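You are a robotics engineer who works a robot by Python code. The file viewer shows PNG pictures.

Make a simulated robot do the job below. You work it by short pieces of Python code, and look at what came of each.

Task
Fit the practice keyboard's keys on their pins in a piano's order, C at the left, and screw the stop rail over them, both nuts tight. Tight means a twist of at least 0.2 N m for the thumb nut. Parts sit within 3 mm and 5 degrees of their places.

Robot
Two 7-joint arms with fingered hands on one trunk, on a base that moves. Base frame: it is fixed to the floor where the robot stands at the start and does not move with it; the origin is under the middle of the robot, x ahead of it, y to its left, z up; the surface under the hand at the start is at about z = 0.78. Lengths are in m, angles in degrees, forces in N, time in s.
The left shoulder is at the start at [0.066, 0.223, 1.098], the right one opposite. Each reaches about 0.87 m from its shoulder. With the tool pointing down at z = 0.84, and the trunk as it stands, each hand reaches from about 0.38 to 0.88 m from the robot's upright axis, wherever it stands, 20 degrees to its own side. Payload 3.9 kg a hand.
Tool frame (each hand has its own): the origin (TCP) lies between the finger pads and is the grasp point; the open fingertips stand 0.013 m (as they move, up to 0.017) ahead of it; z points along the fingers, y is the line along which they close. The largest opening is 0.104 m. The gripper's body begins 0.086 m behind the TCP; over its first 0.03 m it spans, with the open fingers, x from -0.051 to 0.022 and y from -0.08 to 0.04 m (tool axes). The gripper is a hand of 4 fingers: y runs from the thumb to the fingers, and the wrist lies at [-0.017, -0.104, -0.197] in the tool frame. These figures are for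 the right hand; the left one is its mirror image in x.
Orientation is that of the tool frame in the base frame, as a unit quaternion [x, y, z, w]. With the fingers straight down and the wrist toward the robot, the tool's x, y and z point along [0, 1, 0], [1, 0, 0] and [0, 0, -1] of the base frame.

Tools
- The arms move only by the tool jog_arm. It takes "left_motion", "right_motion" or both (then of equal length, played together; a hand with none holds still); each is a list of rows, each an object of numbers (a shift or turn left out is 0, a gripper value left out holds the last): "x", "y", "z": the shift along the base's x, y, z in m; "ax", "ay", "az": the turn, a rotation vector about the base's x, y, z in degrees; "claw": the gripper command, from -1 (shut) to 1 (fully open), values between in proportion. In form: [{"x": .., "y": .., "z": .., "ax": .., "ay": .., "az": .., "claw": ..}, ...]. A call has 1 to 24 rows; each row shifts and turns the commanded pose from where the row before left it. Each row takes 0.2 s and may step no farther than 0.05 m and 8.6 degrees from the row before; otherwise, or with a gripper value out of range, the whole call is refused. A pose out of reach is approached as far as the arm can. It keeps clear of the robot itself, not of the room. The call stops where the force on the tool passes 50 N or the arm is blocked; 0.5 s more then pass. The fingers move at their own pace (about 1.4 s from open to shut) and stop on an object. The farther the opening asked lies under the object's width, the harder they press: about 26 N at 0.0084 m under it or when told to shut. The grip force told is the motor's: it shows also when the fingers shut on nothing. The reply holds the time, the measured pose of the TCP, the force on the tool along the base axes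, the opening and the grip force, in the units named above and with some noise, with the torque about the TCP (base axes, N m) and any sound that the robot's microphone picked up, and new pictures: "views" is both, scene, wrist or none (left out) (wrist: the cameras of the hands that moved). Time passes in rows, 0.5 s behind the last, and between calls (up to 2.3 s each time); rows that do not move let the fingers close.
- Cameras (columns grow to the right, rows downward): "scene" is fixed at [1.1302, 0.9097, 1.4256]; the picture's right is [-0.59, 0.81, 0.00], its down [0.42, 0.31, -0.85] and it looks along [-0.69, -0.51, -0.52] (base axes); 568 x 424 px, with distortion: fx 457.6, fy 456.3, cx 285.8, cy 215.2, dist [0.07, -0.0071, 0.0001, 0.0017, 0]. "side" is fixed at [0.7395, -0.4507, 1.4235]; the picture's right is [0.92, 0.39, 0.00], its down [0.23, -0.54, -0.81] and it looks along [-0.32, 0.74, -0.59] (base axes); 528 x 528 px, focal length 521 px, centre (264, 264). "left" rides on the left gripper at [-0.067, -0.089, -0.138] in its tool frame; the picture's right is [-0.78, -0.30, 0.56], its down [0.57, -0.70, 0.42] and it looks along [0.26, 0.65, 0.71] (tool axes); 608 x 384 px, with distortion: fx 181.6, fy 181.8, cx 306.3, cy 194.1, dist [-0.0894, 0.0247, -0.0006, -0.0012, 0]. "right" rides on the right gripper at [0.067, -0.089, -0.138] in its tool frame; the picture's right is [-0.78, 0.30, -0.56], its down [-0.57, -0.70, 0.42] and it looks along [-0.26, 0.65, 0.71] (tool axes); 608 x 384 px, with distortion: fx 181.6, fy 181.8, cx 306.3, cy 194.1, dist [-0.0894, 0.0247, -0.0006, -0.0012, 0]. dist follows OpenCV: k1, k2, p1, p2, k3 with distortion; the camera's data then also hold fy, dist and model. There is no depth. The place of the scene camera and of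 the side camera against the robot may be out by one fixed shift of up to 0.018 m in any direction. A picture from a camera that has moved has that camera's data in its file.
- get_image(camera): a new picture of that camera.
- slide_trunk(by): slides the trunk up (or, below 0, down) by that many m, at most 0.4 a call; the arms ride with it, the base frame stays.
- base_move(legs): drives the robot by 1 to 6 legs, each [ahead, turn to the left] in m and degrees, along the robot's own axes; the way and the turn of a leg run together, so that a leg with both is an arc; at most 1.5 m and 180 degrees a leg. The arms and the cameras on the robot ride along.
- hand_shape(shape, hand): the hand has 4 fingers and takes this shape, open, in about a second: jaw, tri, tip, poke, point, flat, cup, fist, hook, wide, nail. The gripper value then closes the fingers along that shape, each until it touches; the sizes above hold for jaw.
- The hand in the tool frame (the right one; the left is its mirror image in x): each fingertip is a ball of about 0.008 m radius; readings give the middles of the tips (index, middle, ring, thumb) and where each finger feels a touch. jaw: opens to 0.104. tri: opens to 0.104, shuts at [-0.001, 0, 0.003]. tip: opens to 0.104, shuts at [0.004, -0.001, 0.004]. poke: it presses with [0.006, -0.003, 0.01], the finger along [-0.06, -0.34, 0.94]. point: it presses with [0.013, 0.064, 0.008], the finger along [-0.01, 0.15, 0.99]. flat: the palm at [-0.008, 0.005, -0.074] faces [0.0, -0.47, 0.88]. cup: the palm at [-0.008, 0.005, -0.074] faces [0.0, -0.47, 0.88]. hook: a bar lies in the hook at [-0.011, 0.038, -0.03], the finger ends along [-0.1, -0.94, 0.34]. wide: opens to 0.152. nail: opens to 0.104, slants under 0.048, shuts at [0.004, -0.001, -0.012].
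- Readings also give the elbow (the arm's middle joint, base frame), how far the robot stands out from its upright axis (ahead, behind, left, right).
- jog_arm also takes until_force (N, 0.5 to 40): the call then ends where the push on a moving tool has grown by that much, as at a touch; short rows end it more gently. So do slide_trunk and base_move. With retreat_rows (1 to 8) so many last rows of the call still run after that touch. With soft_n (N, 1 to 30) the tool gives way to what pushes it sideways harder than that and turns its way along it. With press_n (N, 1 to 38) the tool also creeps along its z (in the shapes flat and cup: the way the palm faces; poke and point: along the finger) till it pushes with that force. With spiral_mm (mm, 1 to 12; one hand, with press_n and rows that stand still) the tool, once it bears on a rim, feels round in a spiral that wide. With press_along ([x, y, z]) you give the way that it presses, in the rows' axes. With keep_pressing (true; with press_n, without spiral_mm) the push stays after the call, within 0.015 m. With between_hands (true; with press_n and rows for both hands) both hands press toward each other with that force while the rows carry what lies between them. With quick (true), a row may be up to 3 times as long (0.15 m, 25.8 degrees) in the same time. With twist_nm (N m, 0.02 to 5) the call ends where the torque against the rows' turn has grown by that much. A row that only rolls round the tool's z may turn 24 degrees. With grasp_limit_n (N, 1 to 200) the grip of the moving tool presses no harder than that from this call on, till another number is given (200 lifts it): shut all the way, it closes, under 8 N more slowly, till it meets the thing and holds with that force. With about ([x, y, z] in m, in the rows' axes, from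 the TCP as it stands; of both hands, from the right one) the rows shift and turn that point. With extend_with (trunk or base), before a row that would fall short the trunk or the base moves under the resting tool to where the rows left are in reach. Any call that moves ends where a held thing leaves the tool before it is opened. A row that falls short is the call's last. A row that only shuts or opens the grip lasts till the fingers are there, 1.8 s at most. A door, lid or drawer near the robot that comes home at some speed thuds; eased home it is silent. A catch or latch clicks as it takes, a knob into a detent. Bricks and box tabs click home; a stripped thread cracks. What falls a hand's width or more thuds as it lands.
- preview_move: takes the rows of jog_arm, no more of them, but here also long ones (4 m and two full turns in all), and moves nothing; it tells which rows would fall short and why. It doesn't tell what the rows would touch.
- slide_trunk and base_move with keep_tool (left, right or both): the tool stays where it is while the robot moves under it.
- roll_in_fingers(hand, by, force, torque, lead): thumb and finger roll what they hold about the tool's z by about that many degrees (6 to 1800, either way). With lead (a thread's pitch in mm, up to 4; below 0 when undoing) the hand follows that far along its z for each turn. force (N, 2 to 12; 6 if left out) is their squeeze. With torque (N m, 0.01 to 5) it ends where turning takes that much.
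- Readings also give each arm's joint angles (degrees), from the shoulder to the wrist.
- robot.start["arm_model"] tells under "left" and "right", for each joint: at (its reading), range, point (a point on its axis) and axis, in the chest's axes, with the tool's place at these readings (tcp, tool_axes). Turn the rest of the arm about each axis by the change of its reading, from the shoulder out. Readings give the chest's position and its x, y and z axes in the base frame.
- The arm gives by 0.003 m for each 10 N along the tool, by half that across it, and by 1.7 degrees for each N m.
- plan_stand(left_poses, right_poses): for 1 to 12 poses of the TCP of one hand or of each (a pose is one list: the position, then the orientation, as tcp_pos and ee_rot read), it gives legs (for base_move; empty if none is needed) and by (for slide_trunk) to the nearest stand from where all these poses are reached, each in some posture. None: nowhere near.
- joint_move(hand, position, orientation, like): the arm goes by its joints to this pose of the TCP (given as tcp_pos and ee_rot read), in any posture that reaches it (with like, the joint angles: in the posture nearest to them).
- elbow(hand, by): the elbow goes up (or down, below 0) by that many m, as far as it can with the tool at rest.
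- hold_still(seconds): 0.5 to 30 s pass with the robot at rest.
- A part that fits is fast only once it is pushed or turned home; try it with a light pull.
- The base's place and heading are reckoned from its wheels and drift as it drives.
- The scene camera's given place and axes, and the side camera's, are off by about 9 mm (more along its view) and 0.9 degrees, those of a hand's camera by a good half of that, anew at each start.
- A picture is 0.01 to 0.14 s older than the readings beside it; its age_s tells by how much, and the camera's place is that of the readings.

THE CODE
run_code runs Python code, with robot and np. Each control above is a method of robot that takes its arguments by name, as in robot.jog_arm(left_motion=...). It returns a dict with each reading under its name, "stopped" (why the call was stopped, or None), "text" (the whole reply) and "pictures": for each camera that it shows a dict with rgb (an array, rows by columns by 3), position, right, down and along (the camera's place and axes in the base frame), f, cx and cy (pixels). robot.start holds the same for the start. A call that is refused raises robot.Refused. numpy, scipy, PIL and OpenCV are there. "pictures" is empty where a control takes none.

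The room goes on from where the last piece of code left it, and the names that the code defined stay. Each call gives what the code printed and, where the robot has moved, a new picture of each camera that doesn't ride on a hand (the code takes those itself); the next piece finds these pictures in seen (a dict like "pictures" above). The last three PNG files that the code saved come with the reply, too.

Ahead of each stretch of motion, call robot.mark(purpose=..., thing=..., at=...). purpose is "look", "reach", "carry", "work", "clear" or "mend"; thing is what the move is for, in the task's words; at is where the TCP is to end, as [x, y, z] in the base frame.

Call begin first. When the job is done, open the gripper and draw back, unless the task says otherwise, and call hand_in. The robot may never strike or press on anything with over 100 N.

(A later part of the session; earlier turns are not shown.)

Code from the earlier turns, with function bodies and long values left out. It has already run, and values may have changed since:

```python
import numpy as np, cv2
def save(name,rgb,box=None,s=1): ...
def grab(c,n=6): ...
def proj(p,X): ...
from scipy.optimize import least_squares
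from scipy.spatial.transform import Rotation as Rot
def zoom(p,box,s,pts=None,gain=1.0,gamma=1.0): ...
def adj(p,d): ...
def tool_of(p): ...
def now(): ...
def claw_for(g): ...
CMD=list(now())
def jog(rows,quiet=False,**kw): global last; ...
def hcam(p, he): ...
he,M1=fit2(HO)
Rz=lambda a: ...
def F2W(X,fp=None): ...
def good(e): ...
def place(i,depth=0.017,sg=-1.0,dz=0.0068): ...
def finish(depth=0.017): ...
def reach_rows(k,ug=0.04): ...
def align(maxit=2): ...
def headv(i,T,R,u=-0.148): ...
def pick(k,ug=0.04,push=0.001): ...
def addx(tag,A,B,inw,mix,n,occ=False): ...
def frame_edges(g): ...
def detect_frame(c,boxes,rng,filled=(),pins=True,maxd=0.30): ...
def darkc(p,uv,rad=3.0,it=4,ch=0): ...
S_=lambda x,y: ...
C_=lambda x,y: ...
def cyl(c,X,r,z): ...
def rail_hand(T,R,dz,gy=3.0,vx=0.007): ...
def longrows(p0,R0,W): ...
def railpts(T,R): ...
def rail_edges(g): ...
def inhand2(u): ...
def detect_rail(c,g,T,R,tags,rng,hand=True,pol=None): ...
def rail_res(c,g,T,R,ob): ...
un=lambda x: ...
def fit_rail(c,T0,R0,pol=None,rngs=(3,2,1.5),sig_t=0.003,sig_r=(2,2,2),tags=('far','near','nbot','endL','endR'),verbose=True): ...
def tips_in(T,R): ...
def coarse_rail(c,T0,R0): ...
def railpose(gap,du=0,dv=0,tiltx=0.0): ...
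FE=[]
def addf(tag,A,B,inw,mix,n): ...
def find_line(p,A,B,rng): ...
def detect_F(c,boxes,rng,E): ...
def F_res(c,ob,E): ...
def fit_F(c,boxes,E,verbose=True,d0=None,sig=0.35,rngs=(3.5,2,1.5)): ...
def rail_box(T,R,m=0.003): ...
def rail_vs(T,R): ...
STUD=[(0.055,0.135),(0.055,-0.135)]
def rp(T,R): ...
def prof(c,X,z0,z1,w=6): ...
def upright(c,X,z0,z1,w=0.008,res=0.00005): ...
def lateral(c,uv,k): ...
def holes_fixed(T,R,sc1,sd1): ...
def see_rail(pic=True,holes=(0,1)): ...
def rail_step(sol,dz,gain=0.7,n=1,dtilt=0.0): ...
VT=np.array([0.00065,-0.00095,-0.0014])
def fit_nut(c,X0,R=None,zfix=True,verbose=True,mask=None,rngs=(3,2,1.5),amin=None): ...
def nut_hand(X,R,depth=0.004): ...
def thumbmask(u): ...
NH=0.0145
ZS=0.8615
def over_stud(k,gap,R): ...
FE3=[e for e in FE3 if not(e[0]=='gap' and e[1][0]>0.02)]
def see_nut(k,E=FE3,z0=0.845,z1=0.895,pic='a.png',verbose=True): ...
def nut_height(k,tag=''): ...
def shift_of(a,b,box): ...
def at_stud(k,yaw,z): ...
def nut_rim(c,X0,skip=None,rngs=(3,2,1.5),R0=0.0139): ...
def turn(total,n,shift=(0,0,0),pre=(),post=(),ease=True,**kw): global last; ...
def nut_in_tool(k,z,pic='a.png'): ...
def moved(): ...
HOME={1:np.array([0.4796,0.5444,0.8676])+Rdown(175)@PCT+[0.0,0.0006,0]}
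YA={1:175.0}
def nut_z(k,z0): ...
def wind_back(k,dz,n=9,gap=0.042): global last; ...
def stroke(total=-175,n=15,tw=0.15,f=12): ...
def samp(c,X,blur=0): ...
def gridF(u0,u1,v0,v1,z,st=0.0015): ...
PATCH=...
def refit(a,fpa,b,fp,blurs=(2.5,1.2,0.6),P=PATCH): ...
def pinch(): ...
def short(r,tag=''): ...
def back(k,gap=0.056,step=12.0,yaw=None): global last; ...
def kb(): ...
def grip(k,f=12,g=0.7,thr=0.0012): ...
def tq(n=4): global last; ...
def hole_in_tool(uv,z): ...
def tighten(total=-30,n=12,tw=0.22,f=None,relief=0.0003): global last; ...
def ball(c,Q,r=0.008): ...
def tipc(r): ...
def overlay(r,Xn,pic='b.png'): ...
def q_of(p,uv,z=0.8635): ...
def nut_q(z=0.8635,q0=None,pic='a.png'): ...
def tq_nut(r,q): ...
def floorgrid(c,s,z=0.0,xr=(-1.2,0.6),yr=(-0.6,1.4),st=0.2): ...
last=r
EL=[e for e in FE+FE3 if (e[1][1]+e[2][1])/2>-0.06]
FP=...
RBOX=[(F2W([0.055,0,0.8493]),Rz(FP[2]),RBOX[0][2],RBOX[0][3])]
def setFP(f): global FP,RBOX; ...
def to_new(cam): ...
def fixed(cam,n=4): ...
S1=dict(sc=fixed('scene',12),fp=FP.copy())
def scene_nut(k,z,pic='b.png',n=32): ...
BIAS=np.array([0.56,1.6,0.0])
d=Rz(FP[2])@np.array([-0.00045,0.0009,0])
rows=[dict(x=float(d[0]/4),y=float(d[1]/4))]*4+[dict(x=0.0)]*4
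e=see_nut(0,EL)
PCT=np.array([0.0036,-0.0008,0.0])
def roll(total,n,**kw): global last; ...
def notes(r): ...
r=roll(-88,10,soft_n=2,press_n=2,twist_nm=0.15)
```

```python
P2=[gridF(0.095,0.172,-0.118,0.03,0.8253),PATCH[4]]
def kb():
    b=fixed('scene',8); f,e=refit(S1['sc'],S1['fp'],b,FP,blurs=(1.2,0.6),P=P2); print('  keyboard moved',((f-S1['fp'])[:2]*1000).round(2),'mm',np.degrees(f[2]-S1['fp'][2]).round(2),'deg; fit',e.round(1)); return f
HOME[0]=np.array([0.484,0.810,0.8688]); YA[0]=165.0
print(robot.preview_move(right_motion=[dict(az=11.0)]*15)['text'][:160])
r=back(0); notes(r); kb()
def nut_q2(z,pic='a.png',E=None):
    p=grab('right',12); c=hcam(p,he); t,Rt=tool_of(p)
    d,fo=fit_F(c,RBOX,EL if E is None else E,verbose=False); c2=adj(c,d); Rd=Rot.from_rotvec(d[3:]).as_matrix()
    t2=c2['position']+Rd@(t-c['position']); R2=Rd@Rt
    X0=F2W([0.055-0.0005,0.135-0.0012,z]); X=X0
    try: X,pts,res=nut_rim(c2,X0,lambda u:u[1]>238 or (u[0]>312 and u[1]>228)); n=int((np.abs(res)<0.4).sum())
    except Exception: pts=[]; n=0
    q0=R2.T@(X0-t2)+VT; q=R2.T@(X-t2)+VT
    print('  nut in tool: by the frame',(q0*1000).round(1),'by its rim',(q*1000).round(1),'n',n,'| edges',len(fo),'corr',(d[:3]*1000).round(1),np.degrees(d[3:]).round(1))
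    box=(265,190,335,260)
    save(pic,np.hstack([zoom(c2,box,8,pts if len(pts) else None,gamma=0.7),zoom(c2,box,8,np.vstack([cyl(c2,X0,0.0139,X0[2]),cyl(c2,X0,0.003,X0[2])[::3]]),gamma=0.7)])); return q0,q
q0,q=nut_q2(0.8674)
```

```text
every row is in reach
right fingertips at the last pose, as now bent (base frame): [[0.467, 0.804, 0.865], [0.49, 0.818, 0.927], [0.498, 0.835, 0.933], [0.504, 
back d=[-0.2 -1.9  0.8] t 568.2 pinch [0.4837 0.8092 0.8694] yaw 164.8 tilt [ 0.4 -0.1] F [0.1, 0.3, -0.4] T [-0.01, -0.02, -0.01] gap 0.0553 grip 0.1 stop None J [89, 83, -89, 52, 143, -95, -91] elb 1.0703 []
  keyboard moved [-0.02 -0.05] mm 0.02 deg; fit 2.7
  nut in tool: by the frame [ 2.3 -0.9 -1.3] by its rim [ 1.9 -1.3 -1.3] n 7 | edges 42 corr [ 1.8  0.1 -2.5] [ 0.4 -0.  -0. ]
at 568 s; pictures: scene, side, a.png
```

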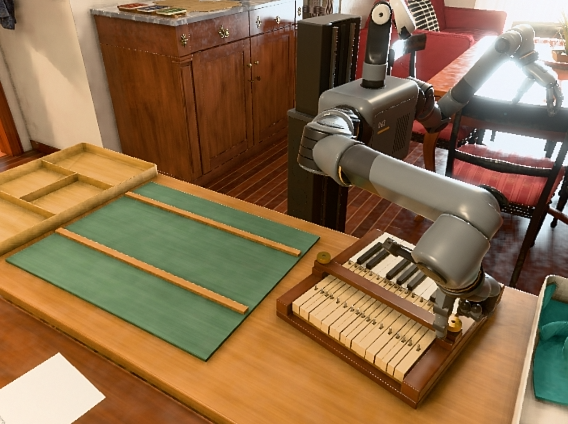

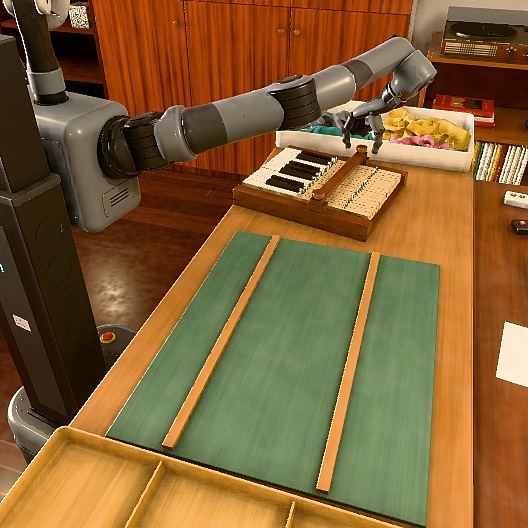

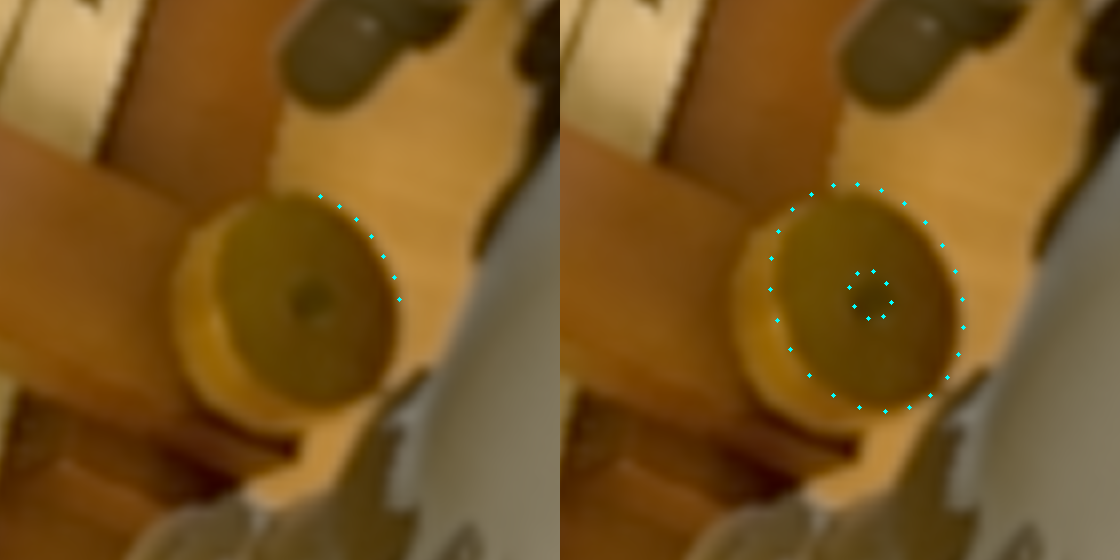

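```python
HOME[0]=np.array([0.4841,0.8106,0.8694]); PCT=np.array([0.0036,-0.0012,0.0]); ZN=0.8674
def cycle(n,rows=15):
    global ZN
    for i in range(n):
        r=grip(0,g=0.6,thr=0.0016); notes(r)
        if np.linalg.norm(r['right_ft_force'])>5: return 'grip force'
        r=roll(-165,rows,soft_n=2,twist_nm=0.15)
        if r['stopped'] or abs(r['right_ft_torque'][2])>0.09: kb(); return 'twist'
        ZN-=0.00046; HOME[0][2]=max(0.8665,HOME[0][2]-0.00046)
        r=back(0); notes(r); f_=kb()
        z,l,a=nut_z(0,ZN); print('  nut top seen',round(z,4),'expected',round(ZN,4),round(l,2))
        q0,q=nut_q2(ZN)
        if np.linalg.norm((f_-S1['fp'])[:2])>0.001: return 'keyboard'
        if r['right_joint angles'][5]<-110: return 'wrist'
        if abs(q0[0]-PCT[0])>0.003: return 'centre'
print(nut_z(0,ZN)[:2])
print(cycle(2))
```

```text
(np.float64(0.8665581109691062), np.float64(-0.3388554939548869))
grip d=[0.  0.9 0. ] t 570.1 pinch [0.484  0.8088 0.8691] yaw 164.7 tilt [0.3 0. ] F [-0.3, -1.5, 0.2] T [-0.02, 0.02, 0.0] gap 0.0235 grip 11.1 stop None J [89, 83, -89, 52, 143, -95, -90] elb 1.0697 ['right_touch: [[0.0056, 0.0106, 0.0041], -, -, [-0.0006, -0.0147, 0.0018]]']
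turn t 573.5 pinch [0.482  0.8124 0.8683] yaw -3.1 tilt [ 1.  -0.5] F [3.1, 3.8, -0.7] T [0.02, -0.06, -0.02] gap 0.0205 grip 11.9 stop None J [84, 95, -84, 105, 70, -97, 115] elb 1.0674 ['right_touch: [[0.0063, 0.0125, 0.0042], -, -, [0.0013, -0.012, 0.0028]]']
back d=[ 2.1 -1.8  0.7] t 579.3 pinch [0.4834 0.8094 0.8673] yaw 164.9 tilt [0.8 0.1] F [-0.4, 0.3, 0.7] T [-0.02, 0.0, 0.05] gap 0.0561 grip 0.1 stop None J [82, 84, -77, 54, 138, -96, -88] elb 1.0558 []
  keyboard moved [-0.03 -0.06] mm 0.01 deg; fit 3.5
  nut top seen 0.8662 expected 0.8669 -0.73
  nut in tool: by the frame [ 3.7 -2.4 -1.1] by its rim [ 3.  -3.  -1.1] n 8 | edges 39 corr [ 1.5  1.7 -0.5] [ 0.3  0.1 -0.1]
grip d=[0.4 0.7 1. ] t 581.4 pinch [0.4844 0.8084 0.8685] yaw 164.5 tilt [0.7 0.1] F [-0.8, -0.4, 1.3] T [0.05, -0.01, -0.04] gap 0.0209 grip 12.2 stop None J [82, 84, -77, 54, 138, -96, -88] elb 1.0598 ['right_touch: [[0.0074, 0.0099, 0.0039], -, -, [0.0015, -0.0149, 0.0032]]']
turn t 584.8 pinch [0.4848 0.8106 0.868 ] yaw -0.2 tilt [ 0.  -0.4] F [2.4, 1.3, -0.1] T [-0.04, -0.03, 0.03] gap 0.0209 grip 12.0 stop None J [74, 95, -74, 105, 68, -98, 110] elb 1.0595 ['right_touch: [[0.0068, 0.0114, 0.0036], -, -, [0.0023, -0.0134, 0.003]]']
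back d=[-0.7  0.   0.5] t 589.8 pinch [0.4837 0.8103 0.869 ] yaw 165.1 tilt [ 0.4 -0. ] F [0.0, 1.0, 0.3] T [-0.03, 0.0, -0.03] gap 0.0557 grip 0.0 stop None J [78, 83, -68, 53, 134, -98, -87] elb 1.0496 []
  keyboard moved [-0.06 -0.1 ] mm 0.02 deg; fit 3.8
  nut top seen 0.866 expected 0.8665 -0.89
  nut in tool: by the frame [ 4.5 -2.7 -0.4] by its rim [ 4.  -3.  -0.4] n 6 | edges 41 corr [ 1.2  2.2 -1.7] [0.1 0.  0. ]
None
at 590 s; pictures: scene, side, a.png
```

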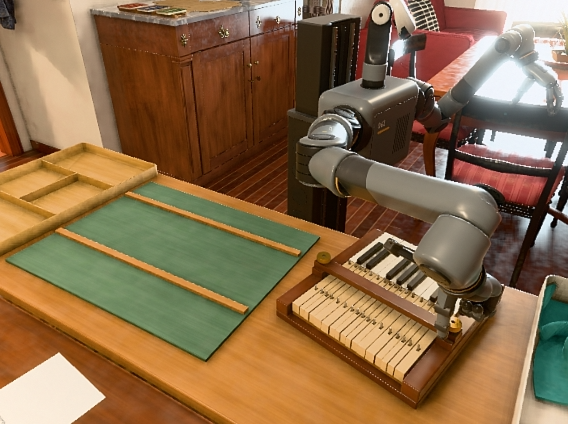

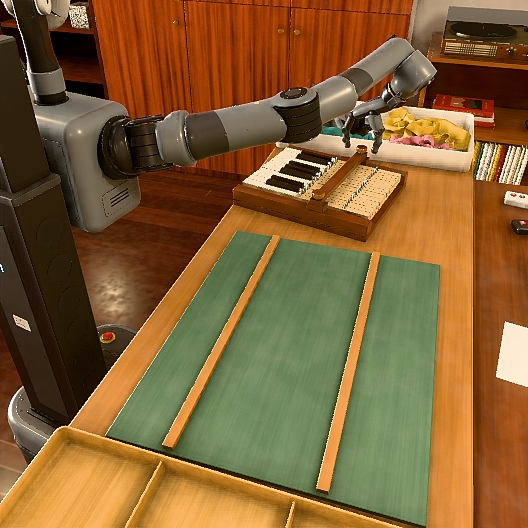

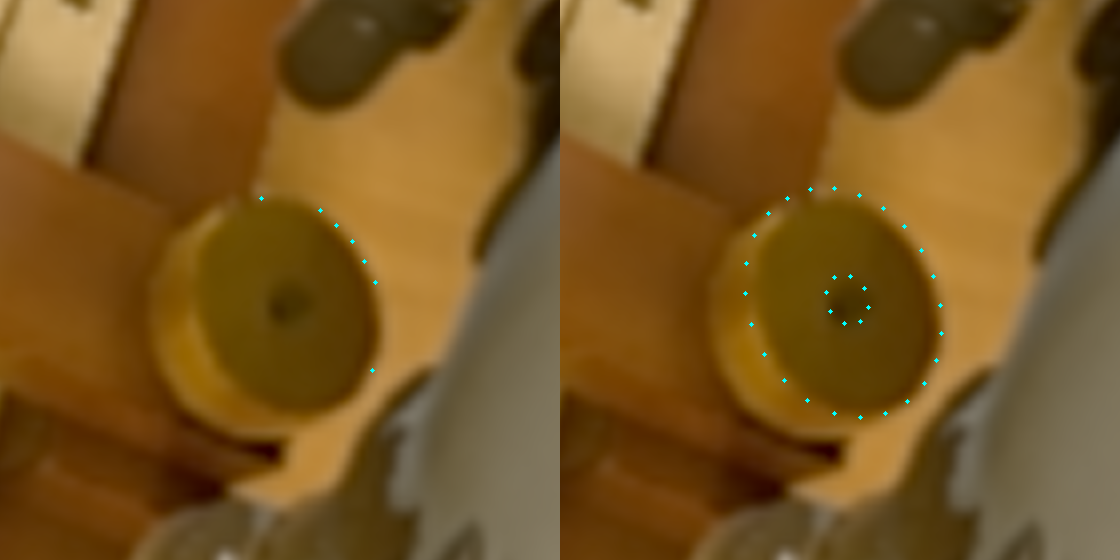

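```python
HOME[0][:2]=[0.4847,0.8100]
SA=fixed('scene',16)
print(cycle(3))
SB=fixed('scene',16); X=F2W([*STUD[0],ZS])
save('b.png',np.hstack([upright(c_,X,0.835,0.880,0.018,0.0001)[0] for c_ in (SA,SB)]))
```

```text
grip d=[ 0.6 -0.2 -0.3] t 591.9 pinch [0.4829 0.8096 0.8686] yaw 164.8 tilt [ 0.1 -0.1] F [-1.6, -1.1, 0.6] T [-0.01, 0.02, -0.05] gap 0.0208 grip 12.1 stop None J [77, 83, -68, 53, 134, -98, -86] elb 1.0497 ['right_touch: [[0.0076, 0.0103, 0.0038], -, -, [0.0002, -0.0161, 0.0021]]']
turn t 595.4 pinch [0.4843 0.8097 0.8693] yaw 0.0 tilt [0.  0.2] F [2.6, 0.4, -0.1] T [-0.01, -0.03, 0.04] gap 0.0194 grip 8.2 stop None J [68, 94, -66, 105, 67, -99, 109] elb 1.0493 ['right_touch: [[0.0077, 0.0108, 0.0048], -, -, [0.0005, -0.0158, 0.0023]]']
back d=[ 0.4  0.3 -1.3] t 600.5 pinch [0.4842 0.81   0.8707] yaw 165.2 tilt [0.2 0.4] F [-0.1, -0.2, -0.4] T [-0.03, -0.01, 0.0] gap 0.0563 grip 0.1 stop None J [73, 82, -60, 53, 130, -100, -85] elb 1.0365 []
  keyboard moved [-0.1  -0.15] mm 0.04 deg; fit 4.1
  nut top seen 0.8654 expected 0.866 -0.46
  nut in tool: by the frame [ 4.6 -1.4  0. ] by its rim [ 3.9 -1.8  0. ] n 8 | edges 42 corr [ 1.5  2.1 -3.4] [ 0.2 -0.1  0. ]
grip d=[ 0.3  0.  -1.6] t 602.6 pinch [0.4831 0.8109 0.8663] yaw 165.1 tilt [0.3 0.3] F [-1.8, -2.1, 0.2] T [0.01, -0.01, 0.0] gap 0.0212 grip 5.5 stop None J [72, 82, -60, 53, 130, -100, -86] elb 1.0348 ['right_touch: [[0.0063, 0.0098, 0.0039], -, -, [0.0009, -0.0148, 0.0031]]']
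turn t 606.1 pinch [0.4849 0.8118 0.866 ] yaw -0.5 tilt [ 0.2 -0.1] F [1.3, -1.4, -0.7] T [-0.01, -0.01, 0.03] gap 0.0207 grip 5.5 stop None J [62, 93, -58, 104, 65, -101, 109] elb 1.0353 ['right_touch: [[0.0054, 0.0109, 0.0039], -, -, [0.0017, -0.0146, 0.0026]]']
back d=[-0.2 -1.8  1.6] t 611.1 pinch [0.4843 0.808  0.8676] yaw 165.5 tilt [0.2 0.2] F [0.3, 0.8, 0.1] T [0.01, 0.02, 0.01] gap 0.0567 grip 0.2 stop None J [68, 81, -52, 54, 127, -101, -84] elb 1.027 []
  keyboard moved [-0.1  -0.16] mm 0.04 deg; fit 4.2
  nut top seen 0.8648 expected 0.8656 -0.41
  nut in tool: by the frame [ 2.4 -1.4 -0.1] by its rim [ 1. -2. -0.] n 6 | edges 42 corr [ 1.   1.9 -1. ] [ 0.2 -0.  -0. ]
grip d=[ 0.2  1.2 -0. ] t 613.2 pinch [0.483  0.8069 0.8686] yaw 165.3 tilt [0.2 0.1] F [-0.9, -2.0, 0.2] T [-0.01, 0.05, 0.01] gap 0.0199 grip 8.2 stop None J [68, 82, -52, 55, 127, -101, -84] elb 1.0241 ['right_touch: [[0.0051, 0.0103, 0.003], -, -, [-0.0005, -0.0158, 0.0027]]']
turn t 616.8 pinch [0.4845 0.8117 0.8663] yaw -1.8 tilt [ 0.7 -0. ] F [3.5, 2.3, 1.5] T [0.03, -0.04, 0.03] gap 0.0192 grip 12.0 stop None J [56, 91, -51, 104, 63, -104, 110] elb 1.0236 ['right_touch: [[0.0062, 0.0109, 0.0054], -, -, [0.0004, -0.0145, 0.0022]]']
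back d=[ 0.2 -1.7  0.8] t 621.8 pinch [0.4808 0.8108 0.8701] yaw 164.9 tilt [0.5 0.2] F [-0.1, 0.3, 0.4] T [0.0, 0.01, 0.04] gap 0.0562 grip 0.0 stop None J [64, 80, -44, 55, 123, -102, -82] elb 1.0179 []
  keyboard moved [-0.08 -0.17] mm 0.04 deg; fit 4.4
  nut top seen 0.8645 expected 0.8651 -0.68
  nut in tool: by the frame [ 3.5 -4.5 -0.1] by its rim [ 3.9 -4.9 -0.1] n 7 | edges 41 corr [ 2.9  1.3 -4.3] [0.1 0.3 0.1]
None
at 622 s; pictures: scene, side, a.png, b.png
```

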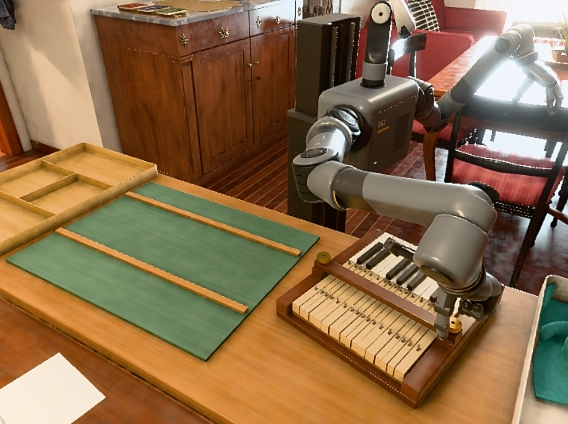

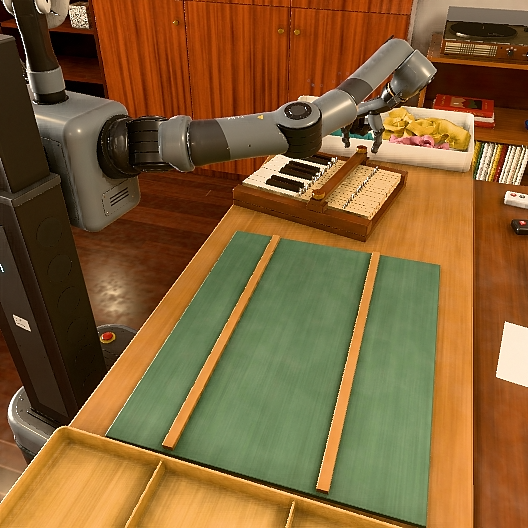

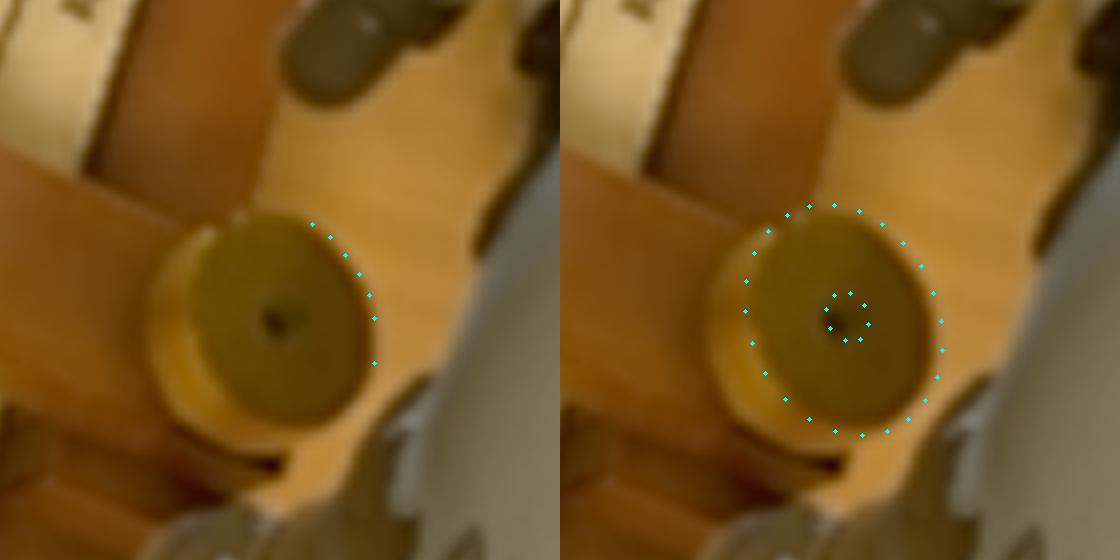

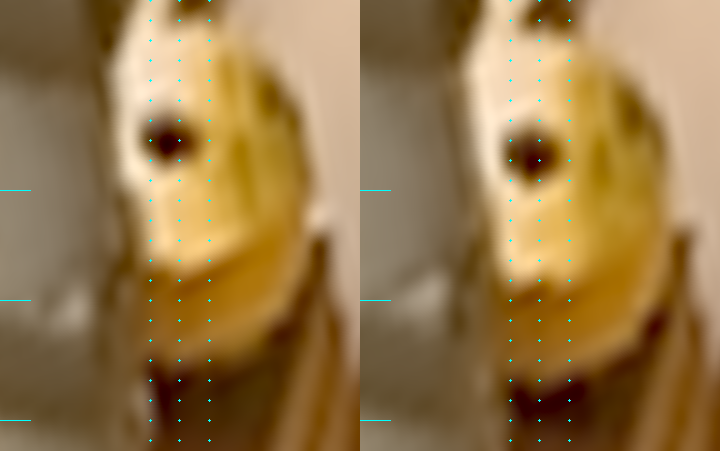

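```python
QW=np.array([0.0037,-0.0017,-0.0004]); ZN=0.8648
def grip2(q,f=12,g=0.65,thr=0.0018):
    e_=q-QW; rows=[]; d=np.zeros(3)
    if np.linalg.norm(e_)>thr:
        d=now()[1]@e_*g; rows.append(dict(x=float(d[0]),y=float(d[1]),z=float(d[2]),claw=claw_for(0.036)))
    r=jog(rows+[dict(claw=-1)],quiet=True,grasp_limit_n=f); short(r,'grip d=%s'%(d*1000).round(1)); notes(r); return r
def cycle(n,rows=16):
    global ZN,q0,q
    for i in range(n):
        r=grip2((q0+q)/2)
        if np.linalg.norm(r['right_ft_force'])>5 or r['right_touch'][0][2]>0.007: return 'grip'
        r=roll(-165,rows,soft_n=2,twist_nm=0.15)
        if r['stopped'] or abs(r['right_ft_torque'][2])>0.09: kb(); return 'twist'
        ZN=max(0.8635,ZN-0.00046); HOME[0][2]=max(0.8667,HOME[0][2]-0.00046)
        r=back(0); notes(r); f_=kb()
        z,l,a=nut_z(0,ZN); print('  nut top seen',round(z,4),'expected',round(ZN,4),round(l,2))
        q0,q=nut_q2(ZN)
        if np.linalg.norm((f_-S1['fp'])[:2])>0.001: return 'keyboard'
        if r['right_joint angles'][5]<-110: return 'wrist'
print(HOME[0]); q0,q=nut_q2(ZN)
print(cycle(2))
```

```text
[0.4847 0.81   0.8671]
  nut in tool: by the frame [ 3.5 -4.5  0.2] by its rim [ 3.7 -4.7  0.2] n 8 | edges 41 corr [ 2.9  1.3 -4.3] [0.1 0.3 0.1]
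grip d=[ 1.8 -0.4 -0.4] t 623.9 pinch [0.4848 0.8097 0.8689] yaw 164.9 tilt [0.3 0.1] F [-0.6, -2.1, 0.0] T [-0.05, 0.02, 0.0] gap 0.0257 grip 8.7 stop None J [64, 80, -44, 54, 122, -103, -82] elb 1.018 ['right_touch: [[0.0066, 0.0114, 0.0038], -, -, [0.0003, -0.0142, 0.0022]]']
turn t 627.6 pinch [0.4851 0.8084 0.8696] yaw -0.3 tilt [-0.  -0.1] F [1.5, 1.5, 0.3] T [0.03, 0.05, 0.01] gap 0.0242 grip 5.7 stop None J [50, 89, -44, 104, 61, -105, 107] elb 1.0138 ['right_touch: [[0.0067, 0.0105, 0.0043], -, -, [0.0016, -0.0137, 0.0024]]']
back d=[-0.4  1.6 -2.9] t 632.7 pinch [0.4848 0.8107 0.8658] yaw 165.3 tilt [-0.1 -0.1] F [-0.6, 0.1, -1.0] T [-0.02, 0.01, 0.01] gap 0.0558 grip 0.0 stop None J [62, 78, -38, 54, 118, -105, -82] elb 1.0106 []
  keyboard moved [-0.09 -0.18] mm 0.04 deg; fit 4.5
  nut top seen 0.8643 expected 0.8643 -0.66
  nut in tool: by the frame [ 4.7 -1.6 -1.2] by its rim [ 4.2 -1.3 -1.2] n 6 | edges 42 corr [ 1.   1.1 -1.8] [0.3 0.  0. ]
grip d=[0. 0. 0.] t 634.8 pinch [0.4839 0.8094 0.8653] yaw 165.1 tilt [-0.2 -0.2] F [-1.9, -1.9, -0.4] T [-0.01, 0.03, 0.0] gap 0.0211 grip 11.4 stop None J [62, 78, -38, 54, 118, -104, -82] elb 1.0079 ['right_touch: [[0.0067, 0.0111, 0.0043], -, -, [0.0027, -0.0154, 0.0029]]']
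turn t 638.4 pinch [0.4849 0.8106 0.8663] yaw -0.4 tilt [0.3 0.1] F [1.2, -1.2, -0.9] T [-0.02, 0.01, -0.01] gap 0.0205 grip 12.4 stop None J [47, 88, -39, 103, 59, -106, 106] elb 1.0001 ['right_touch: [[0.0062, 0.0101, 0.0043], -, -, [0.0018, -0.016, 0.002]]']
back d=[-0.2 -0.6  0.4] t 643.9 pinch [0.4846 0.8093 0.8662] yaw 165.4 tilt [-0.4 -0.1] F [-0.4, -0.2, -0.6] T [0.0, 0.02, 0.0] gap 0.0559 grip 0.1 stop None J [59, 76, -32, 54, 114, -107, -81] elb 0.9995 []
  keyboard moved [-0.1  -0.16] mm 0.03 deg; fit 4.5
  nut top seen 0.8641 expected 0.8639 0.69
  nut in tool: by the frame [ 4.  -0.3 -0. ] by its rim [ 2.9 -0.9  0. ] n 7 | edges 41 corr [ 2.4  1.6 -1.4] [0.3 0.  0. ]
None
at 644 s; pictures: scene, side, a.png
```

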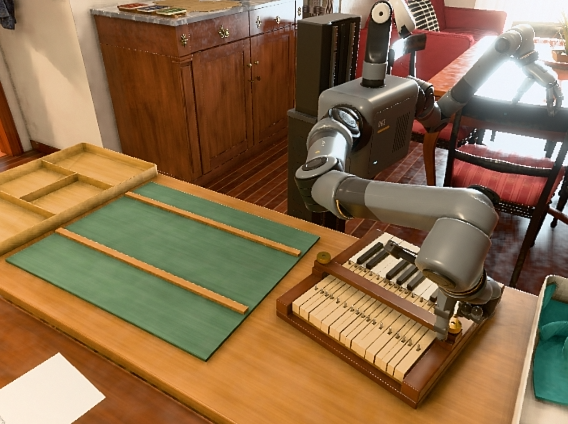

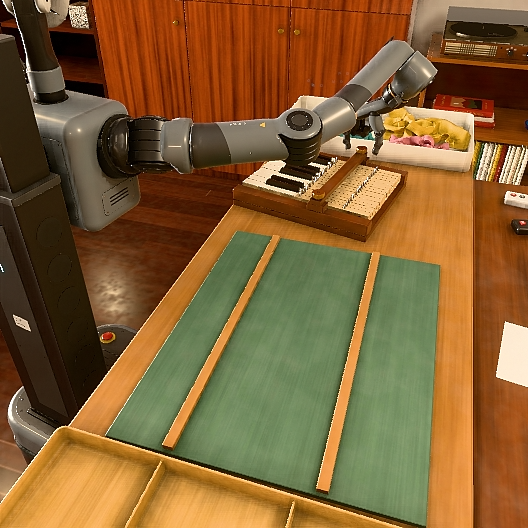

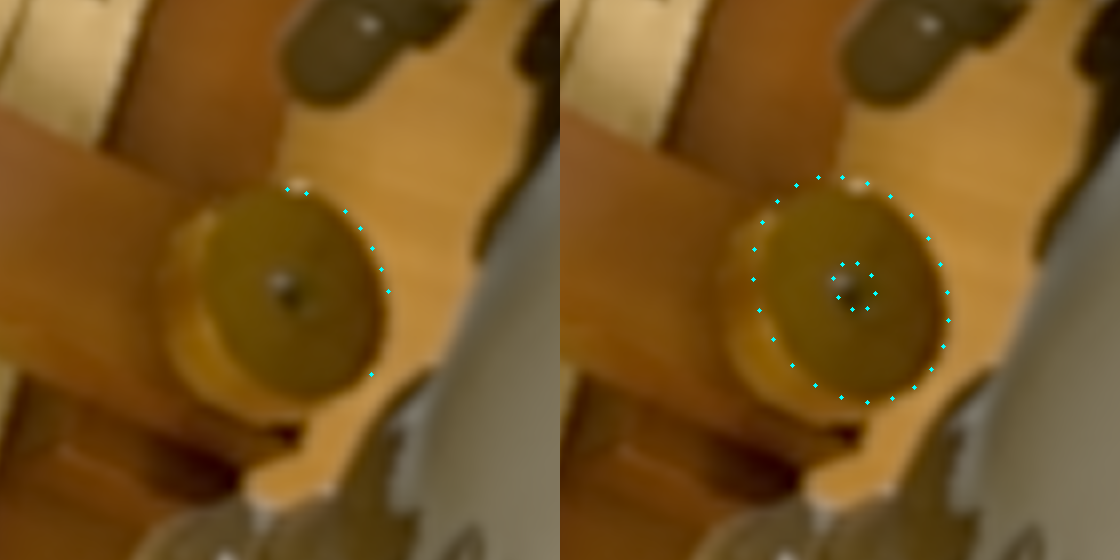

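```python
r=grip2((q0+q)/2)
if np.linalg.norm(r['right_ft_force'])<5 and r['right_touch'][0][2]<0.007:
    r=roll(-165,18,soft_n=2,twist_nm=0.12); print(r['right_fingertips']); kb(); q0,q=nut_q2(0.8635)
```

```text
grip d=[0. 0. 0.] t 646.2 pinch [0.4842 0.8091 0.8661] yaw 165.4 tilt [-0.4 -0.1] F [-1.5, -0.8, 0.0] T [-0.01, 0.01, -0.03] gap 0.0203 grip 11.8 stop None J [59, 76, -32, 54, 114, -107, -81] elb 0.9995 ['right_touch: [[0.0078, 0.0107, 0.0036], -, -, [0.0001, -0.0135, 0.001]]']
turn t 650.2 pinch [0.4854 0.8107 0.8657] yaw -0.4 tilt [0.2 0.4] F [1.0, 0.8, 0.5] T [0.0, -0.01, 0.03] gap 0.0199 grip 12.2 stop None J [42, 85, -34, 103, 56, -108, 105] elb 0.9892 ['right_touch: [[0.0069, 0.011, 0.0043], -, -, [0.0011, -0.0142, 0.0028]]']
[[0.0081, 0.0162, 0.0042], [-0.0105, -0.0019, -0.0579], [-0.0305, -0.0054, -0.0648], [0.0, -0.0198, 0.0031]]
  keyboard moved [-0.08 -0.26] mm 0.07 deg; fit 4.3
  nut in tool: by the frame [ 3.9 -2.4 -2.2] by its rim [ 4.9 -3.4 -2.2] n 4 | edges 50 corr [-0.   2.6 -3.3] [-0.3 -0.   0. ]
at 650 s; pictures: scene, side, a.png
```

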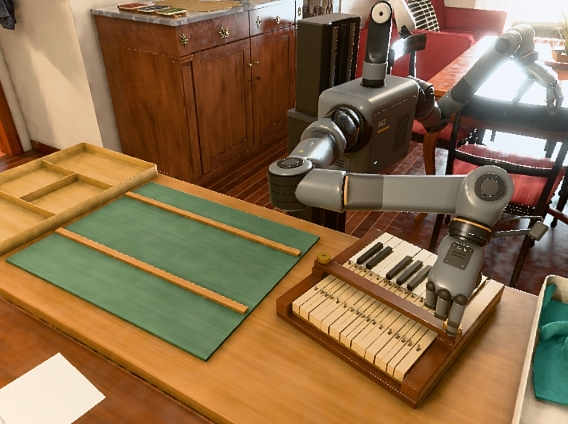

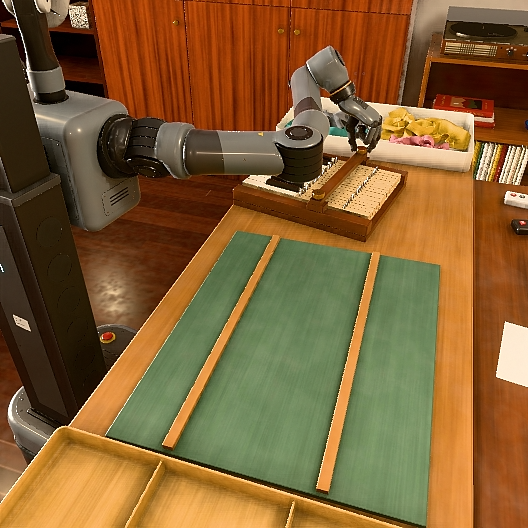

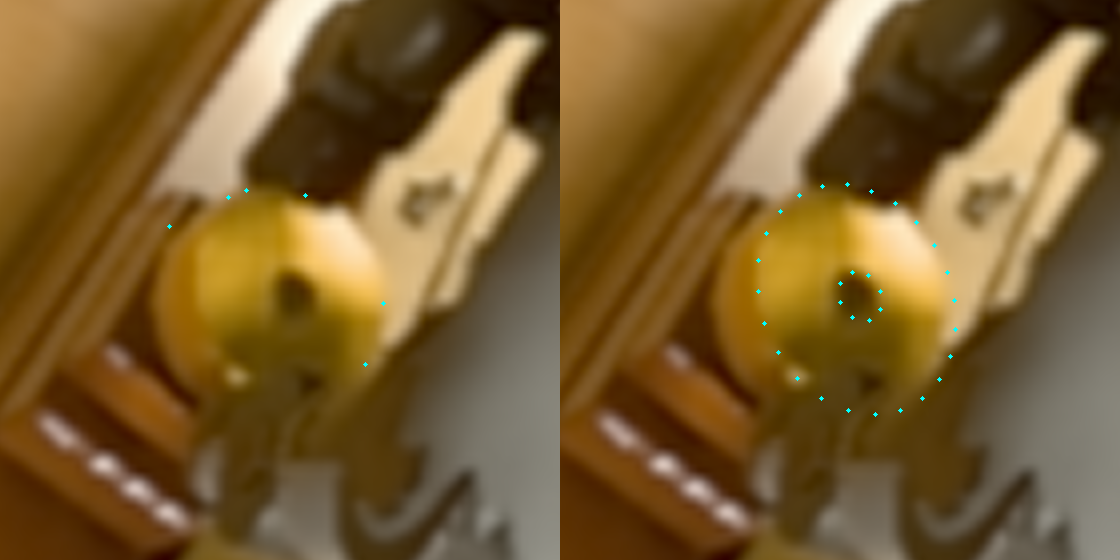

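```python
HOME[0][2]=0.8668
r=back(0); notes(r); kb(); print(nut_z(0,0.8635)[:2]); q0,q=nut_q2(0.8635)
r=grip2((q0+q)/2)
if np.linalg.norm(r['right_ft_force'])<5 and r['right_touch'][0][2]<0.007:
    r=roll(-160,18,soft_n=2,twist_nm=0.13); print(r['right_fingertips']); kb(); q0,q=nut_q2(0.8635)
```

```text
back d=[-0.7 -0.7  1.1] t 655.2 pinch [0.4849 0.8082 0.8662] yaw 165.4 tilt [-0.   0.1] F [0.0, 0.7, -0.1] T [0.04, -0.01, -0.01] gap 0.0558 grip 0.1 stop None J [56, 75, -26, 55, 111, -108, -80] elb 0.9921 []
  keyboard moved [-0.08 -0.23] mm 0.06 deg; fit 4.5
(np.float64(0.8635945429716648), np.float64(0.6917305111941663))
  nut in tool: by the frame [ 3.4 -1.1  1.3] by its rim [ 2.7 -1.1  1.3] n 6 | edges 42 corr [ 1.1  2.4 -0.3] [ 0.3 -0.  -0. ]
grip d=[-0.3  0.5 -1.1] t 657.3 pinch [0.4839 0.8083 0.8665] yaw 165.1 tilt [-0.1  0.2] F [-2.0, -2.0, 0.3] T [0.0, 0.04, -0.05] gap 0.0173 grip 12.6 stop None J [56, 75, -26, 55, 111, -108, -80] elb 0.9907 ['right_touch: [[0.0055, 0.0111, 0.0063], -, -, [0.0001, -0.0147, 0.0033]]']
turn t 662.2 pinch [0.4817 0.8213 0.8664] yaw 5.3 tilt [ 0.7 -0.3] F [-0.4, 8.0, -0.4] T [0.01, -0.02, 0.03] gap 0.0106 grip 12.3 stop None J [40, 82, -30, 103, 52, -107, 99] elb 0.9743 ['right_touch: [[0.003, 0.0069, 0.0066], -, -, [-0.0011, -0.0088, 0.0024]]']
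[[0.0076, 0.0067, 0.0032], [-0.011, -0.0026, -0.0581], [-0.0305, -0.0043, -0.0653], [-0.0009, -0.014, 0.0024]]
  keyboard moved [ 0.2  -0.94] mm -0.03 deg; fit 5.6
  nut in tool: by the frame [0.7 3.8 1.3] by its rim [7.5 4.8 1.4] n 3 | edges 40 corr [-2.8 -5.6 -0.4] [ 0.  -0.1 -0.3]
at 662 s; pictures: scene, side, a.png
```

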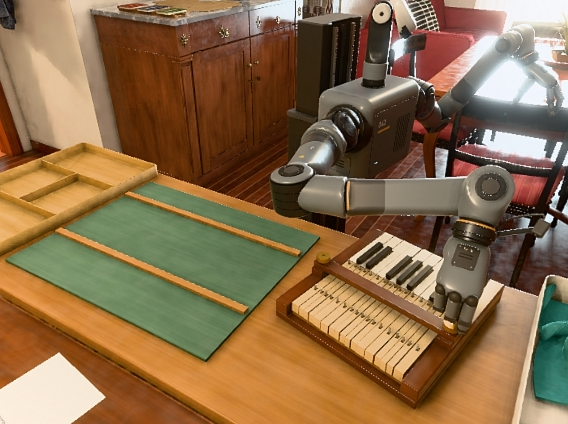

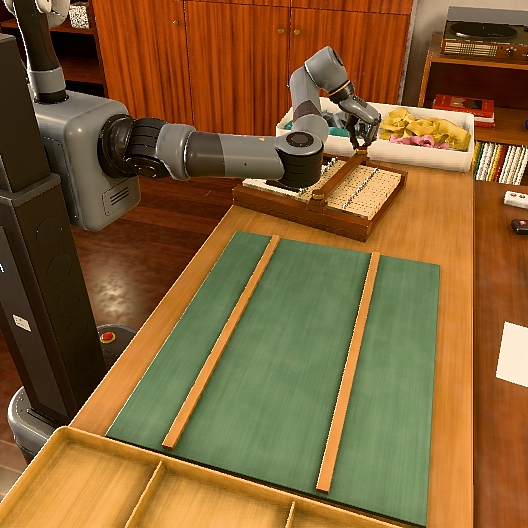

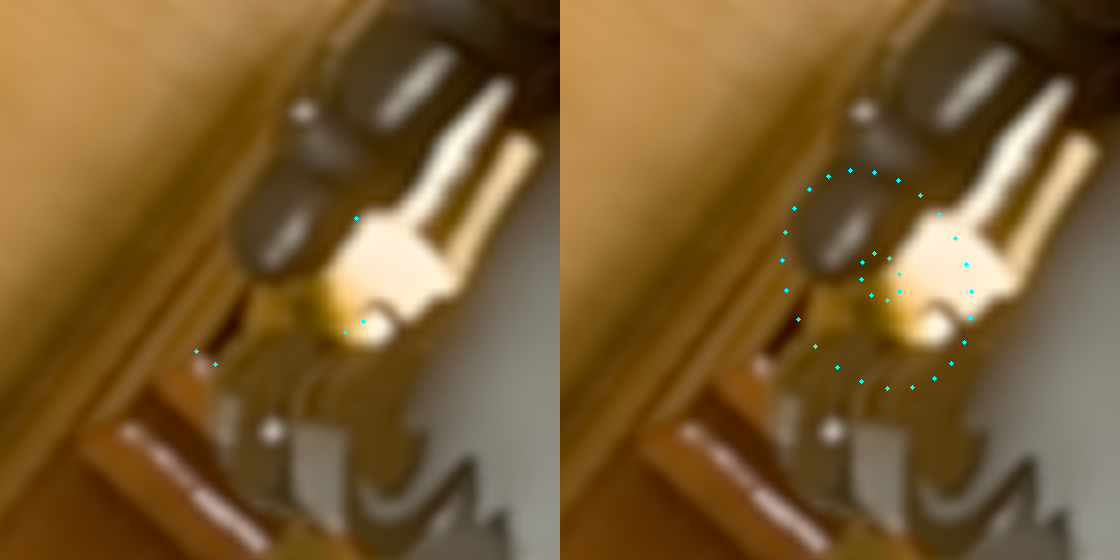

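```python
robot.mark(purpose='reach',thing='left thumb nut',at=[0.4875,0.807,0.8665])
setFP(FP+[0.0002,-0.0008,0]); S1=dict(sc=fixed('scene',12),fp=FP.copy())
HOME[0]=np.array([0.4852,0.8098,0.8668])
r=back(0,gap=0.044,yaw=25); notes(r); kb(); print(r['right_fingertips'])
q0,q=nut_q2(0.8635)
```

```text
back d=[  3.5 -11.5   0.4] t 664.7 pinch [0.484  0.8067 0.8656] yaw 25.1 tilt [-0.6  0.1] F [0.2, 0.0, 0.6] T [0.0, -0.01, 0.02] gap 0.0451 grip 0.2 stop None J [27, 93, -21, 109, 59, -90, 84] elb 1.0073 []
  keyboard moved [ 0.22 -0.02] mm -0.12 deg; fit 5.1
[[0.0091, 0.029, 0.0035], [-0.0111, -0.0044, -0.0452], [-0.0301, -0.0071, -0.0538], [-0.0004, -0.0305, 0.0027]]
  nut in tool: by the frame [ 4.5 -0.1  1.5] by its rim [5.1 1.1 1.5] n 11 | edges 56 corr [-1.6  1.5  0.1] [ 0.6 -0.5  0.5]
at 665 s; pictures: scene, side, a.png
```

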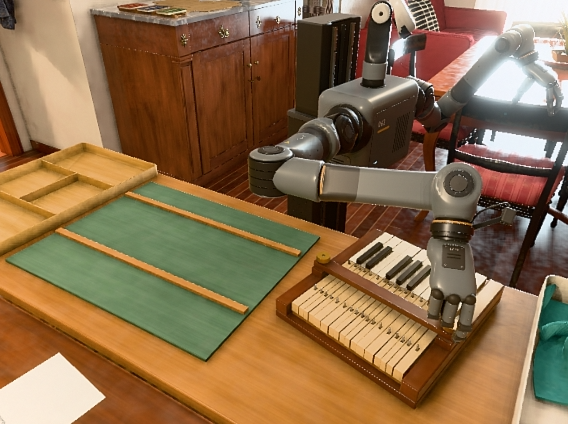

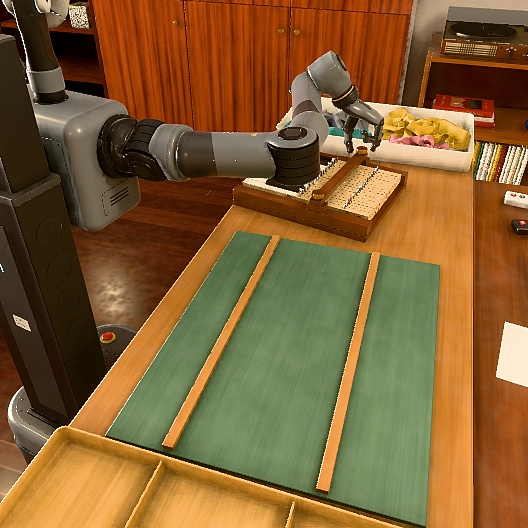

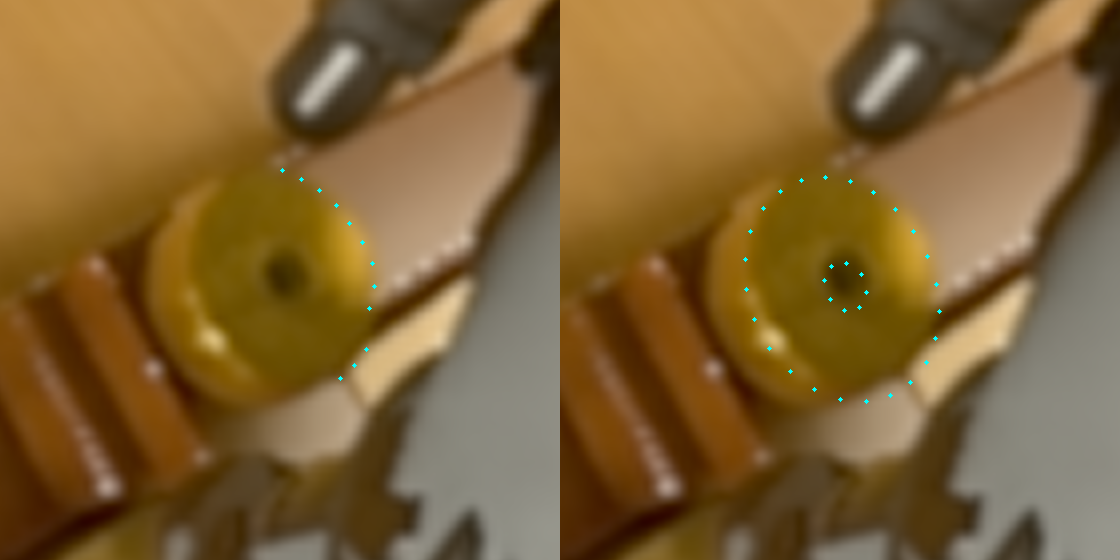

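```python
p=grab('right',24); c=hcam(p,he); t,Rt=tool_of(p)
EA=FE+FE3
d,fo=fit_F(c,RBOX,EA,rngs=(3,2,1.5)); c2=adj(c,d)
for sp,sr in ((0.0025,0.003),(0.005,0.01),(0.05,0.1)):
    S=least_squares(lambda d:np.r_[F_res(adj(c,d),fo,EA)/0.35,d[:3]/sp,d[3:]/sr],d,x_scale=0.001,loss='cauchy'); dd=S.x
    cc=adj(c,dd); Rd=Rot.from_rotvec(dd[3:]).as_matrix(); t2=cc['position']+Rd@(t-c['position'])
    C=np.linalg.inv(S.jac.T@S.jac); lev=t-c['position']; g=np.array([0,0,1,lev[1],-lev[0],0])
    print((dd[:3]*1000).round(1),np.degrees(dd[3:]).round(2),'q_z %.1f +- %.1f'%((t2[2]-0.8635+VT[2])*1000,np.sqrt(g@C@g)*1000),'rms',np.sqrt(np.mean(F_res(cc,fo,EA)**2)).round(2))
rail=np.vstack([F2W(np.c_[np.full(12,u),np.linspace(0.15,-0.05,12),np.full(12,0.8495)]) for u in (0.040,0.070)])
pts=np.vstack([[o[2] for o in fo],proj(c2,rail)])
save('a.png',zoom(c2,(150,130,480,380),4,pts,gamma=0.7))
sd9=fixed('side',24); sc9=fixed('scene',24)
overlay(last,F2W([0.0545,0.1338,0.8635]))
```

```text
frame n 24 corr [-0.35  1.03  0.82] [-0.1  -0.01  0.09] sd [0.48 0.61 1.16] [0.22 0.17 0.18] {'kL': (2, -0.01), 'plate': (6, 0.02), 'rear': (10, -0.06), 'kR': (6, 0.1)}
[-0.3  1.   0.8] [-0.1  -0.01  0.09] q_z 1.6 +- 1.0 rms 0.29
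[-0.2  1.5  0.1] [-0.26  0.    0.09] q_z 0.9 +- 1.8 rms 0.28
[-1.9  1.5 -4.6] [-0.51 -0.88  0.03] q_z -2.0 +- 13.4 rms 0.28
tips [[0.5101, 0.8242, 0.8605], [0.4603, 0.7904, 0.8617]] from the axis [27.8 32.9]
at 665 s; pictures: a.png, b.png
```

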